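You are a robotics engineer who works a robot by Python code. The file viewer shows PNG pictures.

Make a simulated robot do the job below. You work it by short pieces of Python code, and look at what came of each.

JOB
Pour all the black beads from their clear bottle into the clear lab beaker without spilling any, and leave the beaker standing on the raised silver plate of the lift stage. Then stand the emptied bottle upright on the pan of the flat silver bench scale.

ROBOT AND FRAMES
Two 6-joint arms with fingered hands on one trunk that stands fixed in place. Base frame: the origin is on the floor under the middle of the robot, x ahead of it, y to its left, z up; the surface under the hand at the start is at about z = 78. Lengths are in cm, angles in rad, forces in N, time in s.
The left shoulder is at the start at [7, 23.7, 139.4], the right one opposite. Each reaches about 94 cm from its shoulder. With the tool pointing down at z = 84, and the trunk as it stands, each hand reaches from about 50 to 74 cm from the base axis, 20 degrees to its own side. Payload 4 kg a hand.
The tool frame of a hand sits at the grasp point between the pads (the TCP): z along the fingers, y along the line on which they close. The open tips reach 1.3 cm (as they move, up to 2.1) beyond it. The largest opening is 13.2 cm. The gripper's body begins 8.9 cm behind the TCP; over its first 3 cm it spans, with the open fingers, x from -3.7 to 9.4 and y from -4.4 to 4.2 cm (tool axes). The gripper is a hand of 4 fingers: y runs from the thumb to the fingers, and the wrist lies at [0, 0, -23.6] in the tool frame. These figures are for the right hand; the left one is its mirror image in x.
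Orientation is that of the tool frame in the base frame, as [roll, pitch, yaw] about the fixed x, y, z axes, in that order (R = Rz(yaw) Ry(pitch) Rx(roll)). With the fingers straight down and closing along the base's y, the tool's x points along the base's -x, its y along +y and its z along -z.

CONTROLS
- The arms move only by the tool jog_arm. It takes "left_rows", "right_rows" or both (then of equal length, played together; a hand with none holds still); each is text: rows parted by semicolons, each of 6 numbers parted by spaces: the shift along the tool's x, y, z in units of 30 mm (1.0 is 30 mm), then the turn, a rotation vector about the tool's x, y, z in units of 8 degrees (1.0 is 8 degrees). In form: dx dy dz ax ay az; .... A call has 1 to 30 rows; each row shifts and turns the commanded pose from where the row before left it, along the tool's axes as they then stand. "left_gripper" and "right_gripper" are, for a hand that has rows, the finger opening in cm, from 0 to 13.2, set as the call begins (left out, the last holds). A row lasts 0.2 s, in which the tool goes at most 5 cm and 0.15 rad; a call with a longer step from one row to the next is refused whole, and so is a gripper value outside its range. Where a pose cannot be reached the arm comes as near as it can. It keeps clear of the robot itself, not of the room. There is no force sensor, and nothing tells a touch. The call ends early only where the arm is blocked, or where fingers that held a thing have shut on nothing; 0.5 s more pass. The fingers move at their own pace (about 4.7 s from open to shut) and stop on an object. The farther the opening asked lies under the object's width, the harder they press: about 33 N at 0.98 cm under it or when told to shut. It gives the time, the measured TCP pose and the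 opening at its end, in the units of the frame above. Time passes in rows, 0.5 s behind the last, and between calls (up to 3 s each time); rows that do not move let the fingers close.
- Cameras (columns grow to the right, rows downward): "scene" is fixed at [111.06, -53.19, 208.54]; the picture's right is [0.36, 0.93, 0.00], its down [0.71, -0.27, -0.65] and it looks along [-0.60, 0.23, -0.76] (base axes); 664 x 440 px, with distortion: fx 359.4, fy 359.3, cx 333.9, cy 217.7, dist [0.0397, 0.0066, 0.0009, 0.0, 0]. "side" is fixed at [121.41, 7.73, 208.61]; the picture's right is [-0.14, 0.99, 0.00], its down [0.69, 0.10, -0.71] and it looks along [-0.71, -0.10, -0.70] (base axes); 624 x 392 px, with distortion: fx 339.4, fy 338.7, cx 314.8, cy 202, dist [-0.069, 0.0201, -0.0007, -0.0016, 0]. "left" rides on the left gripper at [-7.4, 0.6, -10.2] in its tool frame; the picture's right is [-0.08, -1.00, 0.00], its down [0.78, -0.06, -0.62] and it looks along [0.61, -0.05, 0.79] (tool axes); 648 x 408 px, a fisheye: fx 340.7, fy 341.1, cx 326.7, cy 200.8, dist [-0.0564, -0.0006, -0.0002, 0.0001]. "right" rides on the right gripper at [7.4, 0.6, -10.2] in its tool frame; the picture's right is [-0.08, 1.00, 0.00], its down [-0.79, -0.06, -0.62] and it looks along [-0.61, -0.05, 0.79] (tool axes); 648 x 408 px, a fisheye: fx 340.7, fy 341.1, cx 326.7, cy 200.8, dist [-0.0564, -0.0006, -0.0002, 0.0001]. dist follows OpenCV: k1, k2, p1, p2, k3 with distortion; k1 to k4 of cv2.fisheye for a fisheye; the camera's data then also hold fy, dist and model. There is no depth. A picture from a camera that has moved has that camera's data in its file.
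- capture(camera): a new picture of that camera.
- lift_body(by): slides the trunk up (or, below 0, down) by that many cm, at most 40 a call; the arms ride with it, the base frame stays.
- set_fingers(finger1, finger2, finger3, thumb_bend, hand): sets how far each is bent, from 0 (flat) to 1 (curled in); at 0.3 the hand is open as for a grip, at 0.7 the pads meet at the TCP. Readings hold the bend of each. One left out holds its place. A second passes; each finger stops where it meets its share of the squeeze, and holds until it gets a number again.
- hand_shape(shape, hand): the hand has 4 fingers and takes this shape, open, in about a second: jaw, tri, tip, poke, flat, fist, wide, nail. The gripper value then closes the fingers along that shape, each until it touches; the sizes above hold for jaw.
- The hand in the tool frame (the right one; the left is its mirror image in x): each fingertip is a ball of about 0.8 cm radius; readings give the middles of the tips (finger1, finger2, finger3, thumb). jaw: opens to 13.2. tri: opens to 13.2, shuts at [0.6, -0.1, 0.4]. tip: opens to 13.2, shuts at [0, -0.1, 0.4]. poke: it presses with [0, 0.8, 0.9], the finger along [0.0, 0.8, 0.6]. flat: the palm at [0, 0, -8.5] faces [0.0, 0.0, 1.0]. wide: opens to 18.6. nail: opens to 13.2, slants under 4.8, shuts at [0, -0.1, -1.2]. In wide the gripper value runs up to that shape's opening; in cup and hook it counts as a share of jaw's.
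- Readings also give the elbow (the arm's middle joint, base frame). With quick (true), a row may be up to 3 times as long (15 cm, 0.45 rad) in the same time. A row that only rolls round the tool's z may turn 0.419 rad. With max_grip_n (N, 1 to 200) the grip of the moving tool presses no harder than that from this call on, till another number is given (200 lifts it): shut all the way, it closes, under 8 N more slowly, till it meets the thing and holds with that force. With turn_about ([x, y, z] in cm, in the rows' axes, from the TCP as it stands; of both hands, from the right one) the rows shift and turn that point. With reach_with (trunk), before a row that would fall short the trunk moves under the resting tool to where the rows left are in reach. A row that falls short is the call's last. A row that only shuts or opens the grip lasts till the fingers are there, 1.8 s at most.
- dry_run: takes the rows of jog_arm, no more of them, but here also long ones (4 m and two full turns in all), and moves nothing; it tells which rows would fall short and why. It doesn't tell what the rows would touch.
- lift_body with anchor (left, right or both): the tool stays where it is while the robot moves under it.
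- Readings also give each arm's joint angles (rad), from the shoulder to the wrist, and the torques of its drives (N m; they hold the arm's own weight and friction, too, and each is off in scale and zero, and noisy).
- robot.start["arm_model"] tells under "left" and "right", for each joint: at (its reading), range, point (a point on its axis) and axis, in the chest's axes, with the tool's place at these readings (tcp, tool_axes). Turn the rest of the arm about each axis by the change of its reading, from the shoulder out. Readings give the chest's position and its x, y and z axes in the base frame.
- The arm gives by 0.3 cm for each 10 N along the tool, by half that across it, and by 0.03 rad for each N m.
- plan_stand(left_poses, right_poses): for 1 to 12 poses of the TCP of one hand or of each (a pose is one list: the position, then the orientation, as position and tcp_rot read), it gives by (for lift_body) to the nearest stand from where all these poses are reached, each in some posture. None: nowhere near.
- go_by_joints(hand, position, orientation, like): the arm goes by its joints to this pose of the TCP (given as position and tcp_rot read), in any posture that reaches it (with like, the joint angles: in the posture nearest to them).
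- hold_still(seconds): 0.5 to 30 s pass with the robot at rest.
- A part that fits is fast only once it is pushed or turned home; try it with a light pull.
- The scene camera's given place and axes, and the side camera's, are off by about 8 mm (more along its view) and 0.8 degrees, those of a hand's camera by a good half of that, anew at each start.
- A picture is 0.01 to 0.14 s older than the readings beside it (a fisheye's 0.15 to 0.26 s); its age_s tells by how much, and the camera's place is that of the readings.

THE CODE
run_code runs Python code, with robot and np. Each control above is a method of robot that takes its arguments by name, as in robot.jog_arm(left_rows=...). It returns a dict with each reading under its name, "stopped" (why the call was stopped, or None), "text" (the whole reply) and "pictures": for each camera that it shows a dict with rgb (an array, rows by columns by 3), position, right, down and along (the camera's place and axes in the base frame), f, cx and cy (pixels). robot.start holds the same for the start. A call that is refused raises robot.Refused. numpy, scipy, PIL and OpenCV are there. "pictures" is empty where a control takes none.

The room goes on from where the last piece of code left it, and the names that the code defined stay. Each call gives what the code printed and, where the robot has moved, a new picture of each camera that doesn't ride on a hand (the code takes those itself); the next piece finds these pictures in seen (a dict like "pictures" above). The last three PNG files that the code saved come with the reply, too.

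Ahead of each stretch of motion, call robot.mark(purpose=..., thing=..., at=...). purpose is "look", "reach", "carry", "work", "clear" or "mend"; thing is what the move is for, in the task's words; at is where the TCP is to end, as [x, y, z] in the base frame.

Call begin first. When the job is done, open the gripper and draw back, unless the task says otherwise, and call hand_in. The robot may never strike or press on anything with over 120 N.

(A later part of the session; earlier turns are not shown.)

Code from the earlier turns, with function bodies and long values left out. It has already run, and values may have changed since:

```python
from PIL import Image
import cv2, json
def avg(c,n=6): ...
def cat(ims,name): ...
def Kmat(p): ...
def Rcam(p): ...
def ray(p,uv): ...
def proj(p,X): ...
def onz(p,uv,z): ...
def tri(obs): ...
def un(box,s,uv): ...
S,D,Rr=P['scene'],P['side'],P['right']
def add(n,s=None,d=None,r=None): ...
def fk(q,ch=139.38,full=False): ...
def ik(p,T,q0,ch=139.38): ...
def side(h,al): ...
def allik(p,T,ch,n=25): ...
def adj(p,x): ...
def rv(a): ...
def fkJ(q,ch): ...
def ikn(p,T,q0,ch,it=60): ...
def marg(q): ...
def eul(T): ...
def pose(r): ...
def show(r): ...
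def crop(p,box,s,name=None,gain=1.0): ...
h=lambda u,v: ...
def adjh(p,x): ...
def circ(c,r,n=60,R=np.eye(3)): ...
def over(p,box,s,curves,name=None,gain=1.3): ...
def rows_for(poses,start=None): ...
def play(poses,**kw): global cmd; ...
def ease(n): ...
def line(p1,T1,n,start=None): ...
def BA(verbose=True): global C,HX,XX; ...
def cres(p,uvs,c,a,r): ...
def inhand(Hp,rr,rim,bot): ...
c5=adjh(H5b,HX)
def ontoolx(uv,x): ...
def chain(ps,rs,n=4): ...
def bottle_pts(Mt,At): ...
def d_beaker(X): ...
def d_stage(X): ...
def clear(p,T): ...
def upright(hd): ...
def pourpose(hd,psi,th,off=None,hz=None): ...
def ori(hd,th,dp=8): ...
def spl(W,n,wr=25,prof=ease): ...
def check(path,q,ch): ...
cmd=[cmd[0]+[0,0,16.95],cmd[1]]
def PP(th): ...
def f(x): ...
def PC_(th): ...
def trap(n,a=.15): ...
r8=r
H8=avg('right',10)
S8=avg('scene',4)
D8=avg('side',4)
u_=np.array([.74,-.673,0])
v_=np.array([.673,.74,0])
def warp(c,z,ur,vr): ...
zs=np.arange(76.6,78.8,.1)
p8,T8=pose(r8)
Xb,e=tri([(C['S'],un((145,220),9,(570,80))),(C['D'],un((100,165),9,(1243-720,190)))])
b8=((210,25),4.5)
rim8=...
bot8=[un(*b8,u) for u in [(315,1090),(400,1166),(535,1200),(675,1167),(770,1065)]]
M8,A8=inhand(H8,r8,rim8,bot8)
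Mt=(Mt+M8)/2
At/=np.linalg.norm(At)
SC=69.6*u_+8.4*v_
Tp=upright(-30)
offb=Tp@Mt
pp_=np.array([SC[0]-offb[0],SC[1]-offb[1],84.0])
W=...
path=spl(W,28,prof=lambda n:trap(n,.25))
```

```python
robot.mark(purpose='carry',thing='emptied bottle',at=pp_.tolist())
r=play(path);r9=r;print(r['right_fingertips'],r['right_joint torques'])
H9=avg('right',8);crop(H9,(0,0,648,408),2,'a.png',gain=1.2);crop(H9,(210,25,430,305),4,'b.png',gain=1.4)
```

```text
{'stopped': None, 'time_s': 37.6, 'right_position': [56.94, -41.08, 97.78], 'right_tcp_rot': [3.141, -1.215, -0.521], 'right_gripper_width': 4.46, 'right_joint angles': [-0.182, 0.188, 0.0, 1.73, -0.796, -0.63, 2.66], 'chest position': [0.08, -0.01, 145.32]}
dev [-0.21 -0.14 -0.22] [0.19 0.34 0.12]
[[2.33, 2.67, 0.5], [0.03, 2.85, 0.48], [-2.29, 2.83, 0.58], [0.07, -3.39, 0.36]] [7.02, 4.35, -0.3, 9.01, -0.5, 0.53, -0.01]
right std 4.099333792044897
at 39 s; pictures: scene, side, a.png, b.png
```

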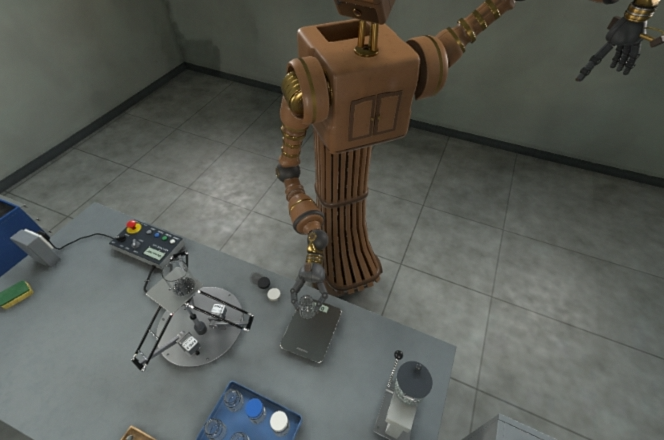

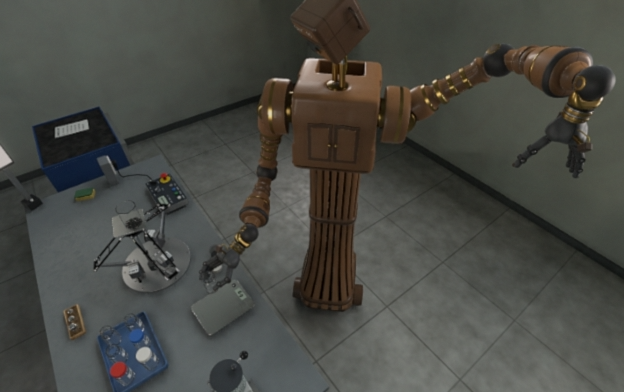

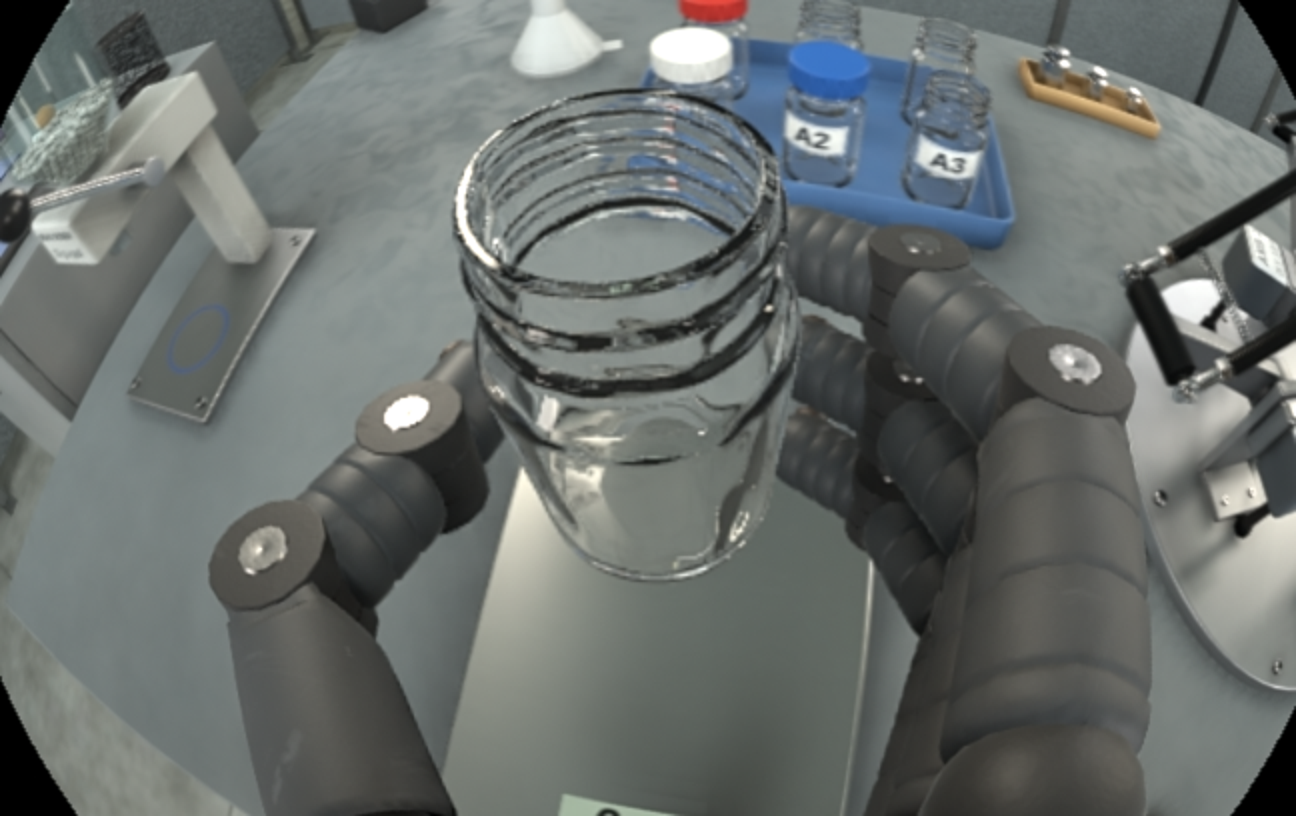

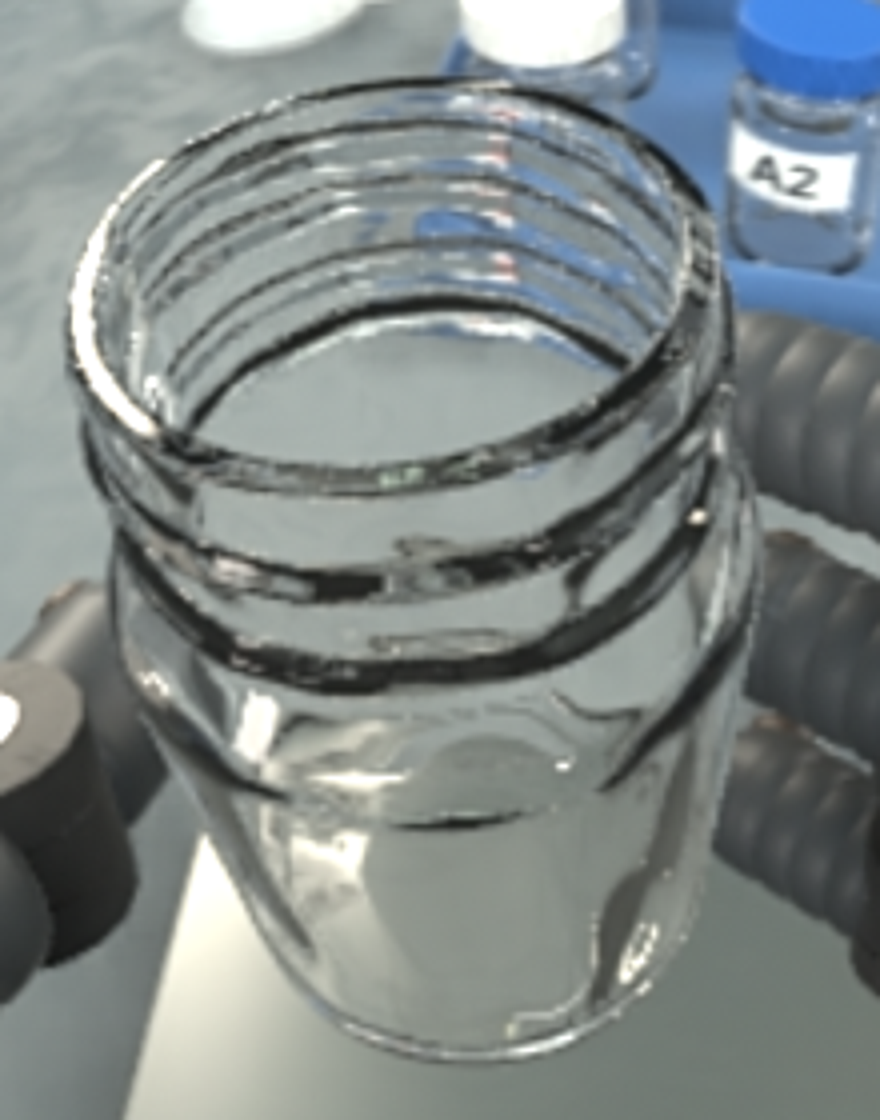

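```python
r=robot.lift_body(by=-12);show(r);print(r['right_joint torques']);r10=r
cmd=[cmd[0]+[0,0,-12],cmd[1]]
H10=avg('right',3);S10=avg('scene',1);D10=avg('side',1)
p,T=pose(r)
r=play(line(cmd[0]+[0,0,83.97-p[2]],cmd[1],6));r11=r;print(r['right_fingertips'],r['right_joint torques'])
H11=avg('right',4);S11=avg('scene',3);D11=avg('side',3)
cat([crop(H10,(150,20,480,408),2.2,gain=1.3),crop(H11,(150,20,480,408),2.2,gain=1.3)],'a.png')
cat([crop(S10,(280,285,350,360),5,gain=1.5),crop(S11,(280,285,350,360),5,gain=1.5),crop(D10,(195,260,265,335),5,gain=1.9),crop(D11,(195,260,265,335),5,gain=1.9)],'b.png')
```

```text
{'stopped': None, 'time_s': 40.7, 'right_position': [56.96, -41.17, 86.09], 'right_tcp_rot': [3.142, -1.213, -0.524], 'right_gripper_width': 4.46, 'right_joint angles': [-0.182, 0.19, 0.0, 1.728, -0.796, -0.632, 2.662], 'chest position': [-0.15, 0.07, 133.4]}
[7.49, 2.97, -0.26, 7.93, -0.64, 0.53, -0.02]
right std 4.057096856380849
scene std 0.0
side std 0.0
{'stopped': None, 'time_s': 42.4, 'right_position': [56.85, -41.05, 83.93], 'right_tcp_rot': [3.142, -1.211, -0.522], 'right_gripper_width': 4.46, 'right_joint angles': [-0.175, 0.178, 0.0, 1.662, -0.867, -0.586, 2.735], 'chest position': [-0.06, 0.05, 133.47]}
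dev [-0.3  -0.11  0.05] [0.33 0.53 0.11]
[[2.33, 2.67, 0.5], [0.03, 2.85, 0.48], [-2.29, 2.83, 0.58], [0.07, -3.39, 0.36]] [6.61, 4.34, -0.6, 7.91, -0.44, 0.42, -0.04]
right std 1.5522826236440554
scene std 0.5590586370016575
side std 0.5380964836477065
at 42 s; pictures: scene, side, a.png, b.png
```

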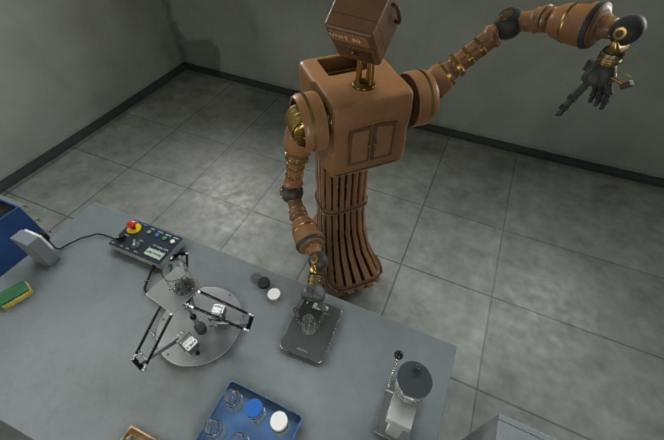

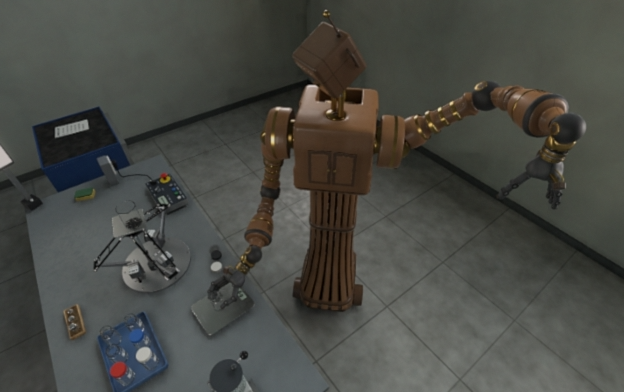

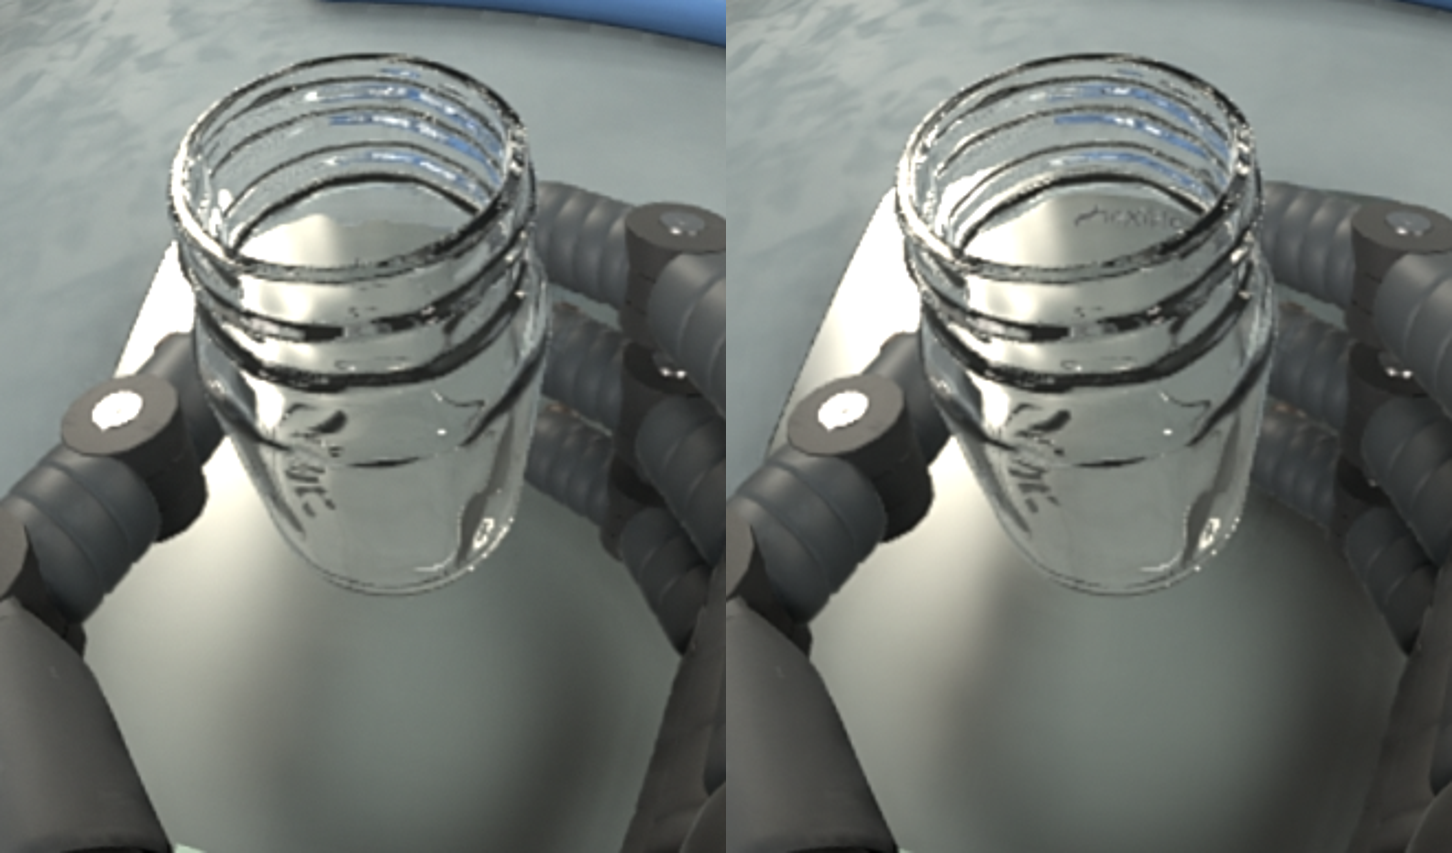

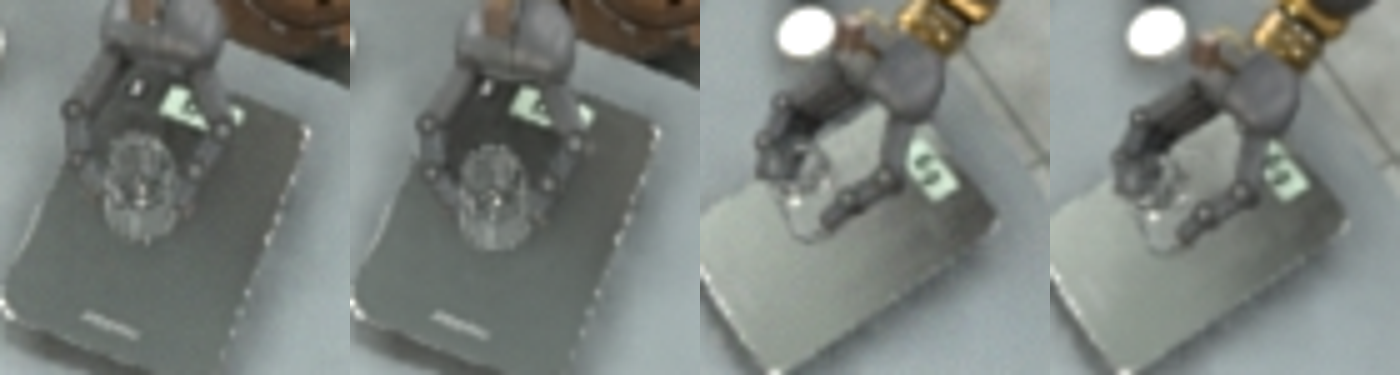

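```python
r=play(line(cmd[0]+[0,0,-.25],cmd[1],2));print(r['right_fingertips'],r['right_joint torques'])
H12=avg('right',4);S12=avg('scene',3);D12=avg('side',3)
cat([crop(x,(226,280,254,308),14,gain=1.5) for x in (D10,D11,D12)],'b.png')
cat([crop(H11,(150,20,480,408),2.2,gain=1.3),crop(H12,(150,20,480,408),2.2,gain=1.3)],'a.png')
```

```text
{'stopped': None, 'time_s': 43.3, 'right_position': [56.95, -41.02, 83.63], 'right_tcp_rot': [3.132, -1.22, -0.512], 'right_gripper_width': 4.46, 'right_joint angles': [-0.175, 0.175, 0.0, 1.655, -0.885, -0.581, 2.747], 'chest position': [-0.1, 0.08, 133.47]}
dev [-0.2  -0.08 -0.  ] [-0.1   0.18  0.15]
[[2.33, 2.67, 0.5], [0.03, 2.85, 0.48], [-2.29, 2.83, 0.58], [0.07, -3.39, 0.36]] [5.01, 2.68, -0.76, 6.56, -0.19, 0.19, 0.04]
right std 3.0013061277840505
scene std 0.5577111440803028
side std 0.5380055576252006
at 43 s; pictures: scene, side, b.png, a.png
```

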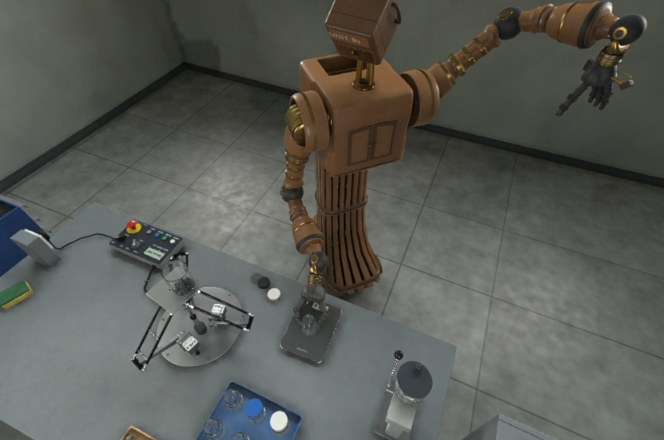

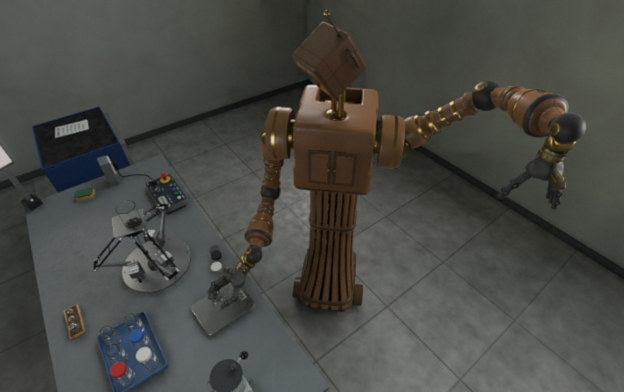

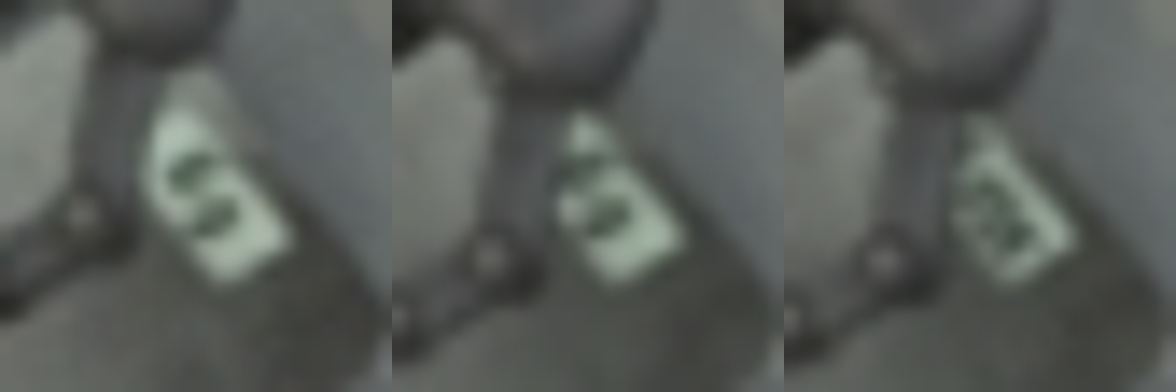

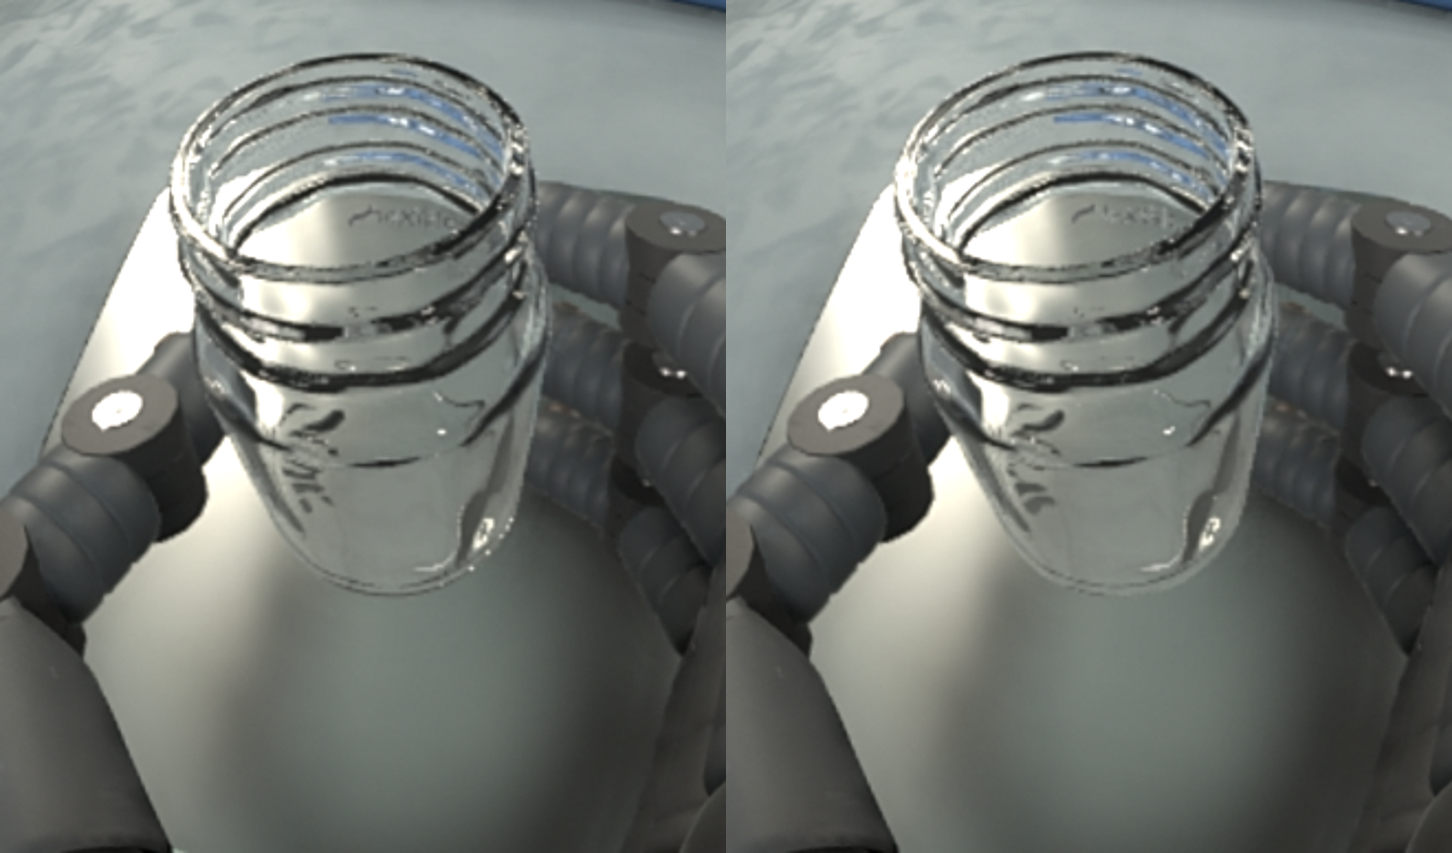

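```python
pe=cmd[0]-11*cmd[1][:,2]+[0,0,10]
path=spl([tuple(cmd),(cmd[0]-5*cmd[1][:,2]+[0,0,2.5],cmd[1]),(pe,cmd[1])],10)
d=robot.dry_run(right_rows=rows_for(path))['text'];print(d)
robot.mark(purpose='clear',thing='emptied bottle',at=pe.tolist())
r=play([tuple(cmd)],right_gripper=9);print(r['right_fingertips'])
if r['right_gripper_width']>7 and d.startswith('every'):
    r=play(path)
HF=avg('right',6);SF=avg('scene',6);DF=avg('side',6)
crop(HF,(0,0,648,408),2,'a.png',gain=1.2)
cat([crop(SF,(110,210,360,400),3.4,gain=1.3),crop(DF,(70,170,270,345),3.7,gain=1.8)],'b.png')
def dif(a,b):
    x=a['rgb'].mean(2);y=b['rgb'].mean(2);y=y*np.median(x/np.maximum(y,1));return Image.fromarray(np.clip(128+4*(y-x),0,255).astype(np.uint8)).convert('RGB')
cat([dif(S,SF).crop((0,140,460,440)).resize((1012,660)),dif(D,DF).crop((0,92,340,392)).resize((748,660))],'c.png')
```

```text
every row is in reach
right fingertips at the last pose, as now bent (base frame): [[47.9, -38.8, 99.4], [47.2, -38.5, 97.2], [46.4, -38.2, 95.1], [50.1, -33.0, 97.3]]
{'stopped': None, 'time_s': 44.8, 'right_position': [56.98, -40.9, 83.67], 'right_tcp_rot': [3.137, -1.217, -0.514], 'right_gripper_width': 8.66, 'right_joint angles': [-0.175, 0.175, 0.0, 1.653, -0.885, -0.581, 2.749], 'chest position': [-0.08, 0.06, 133.47]}
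dev [-0.17  0.04  0.04] [0.07 0.28 0.3 ]
[[2.3, 5.22, 0.56], [-0.07, 5.32, 0.65], [-2.31, 5.31, 0.58], [0.01, -5.43, 0.38]]
{'stopped': None, 'time_s': 47.3, 'right_position': [47.96, -35.84, 97.31], 'right_tcp_rot': [3.137, -1.214, -0.514], 'right_gripper_width': 8.67, 'right_joint angles': [-0.426, 0.075, 0.0, 2.265, -0.679, -0.836, 2.346], 'chest position': [-0.08, 0.06, 133.47]}
dev [-0.24 -0.07 -0.08] [0.15 0.43 0.3 ]
right std 3.7996063705221
scene std 0.6875318721518311
side std 0.6635414296356061
at 47 s; pictures: scene, side, a.png, b.png, c.png
```

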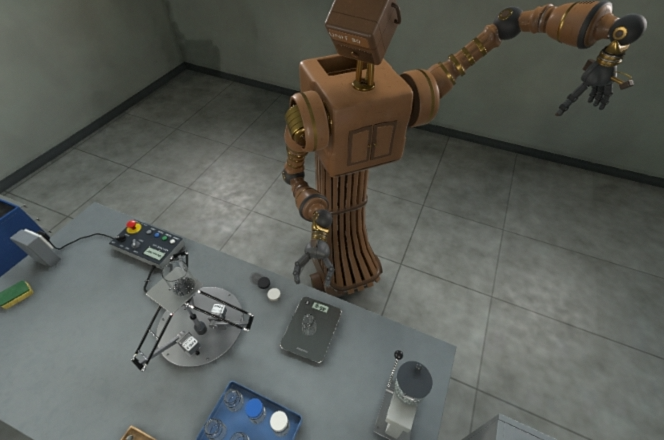

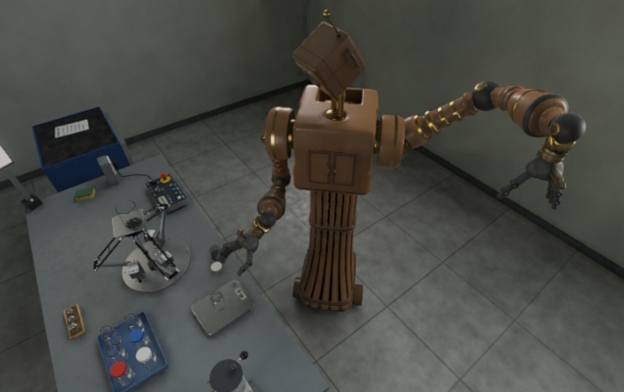

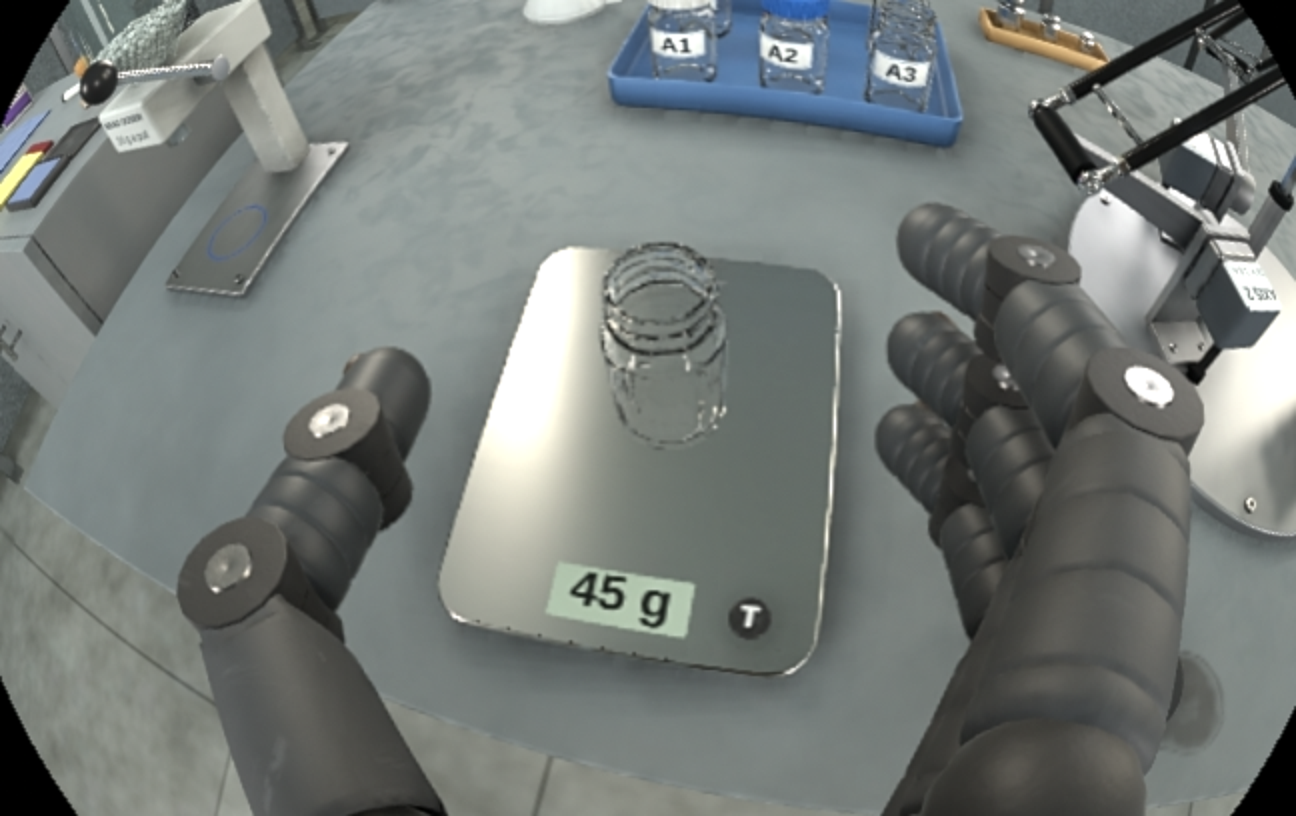

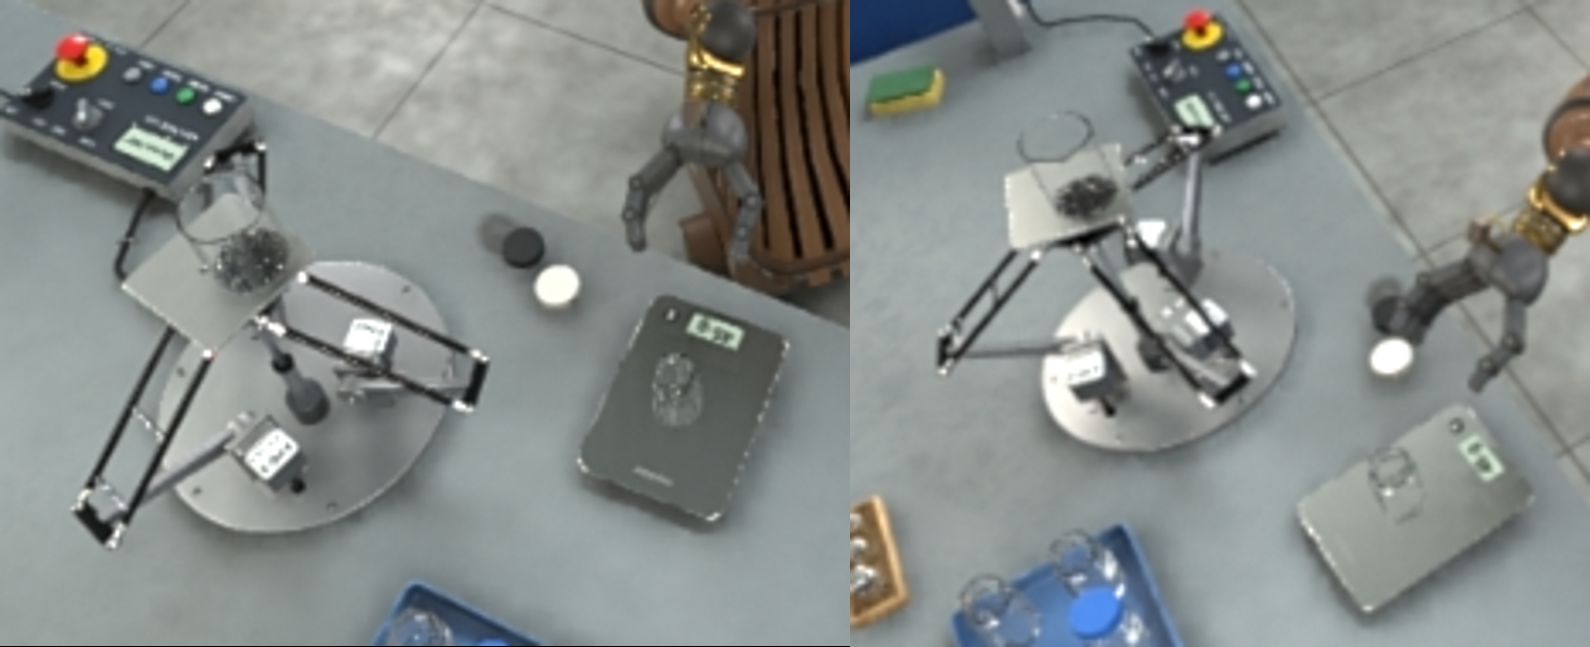

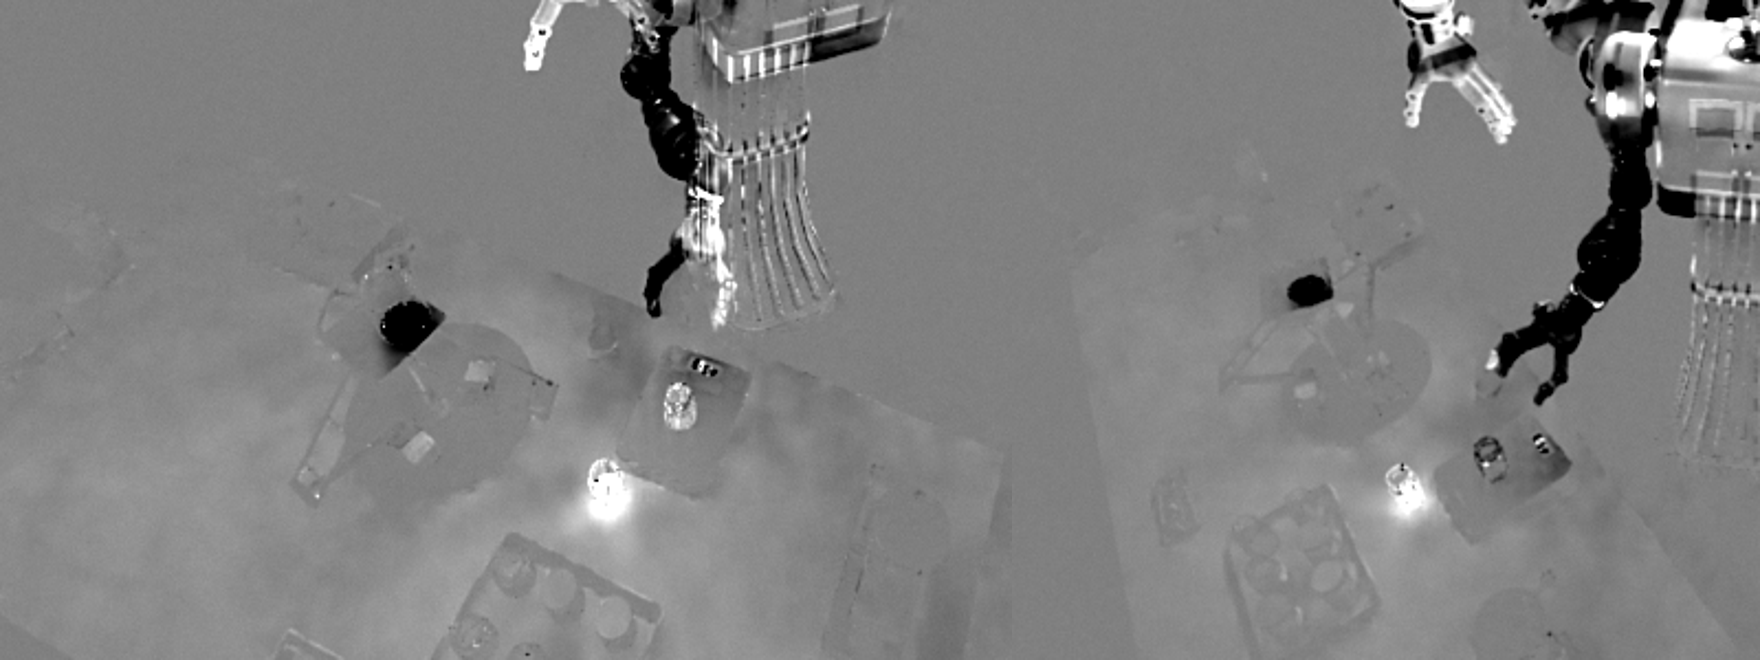

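Request:
hand_in()

```text
Handed in.
```

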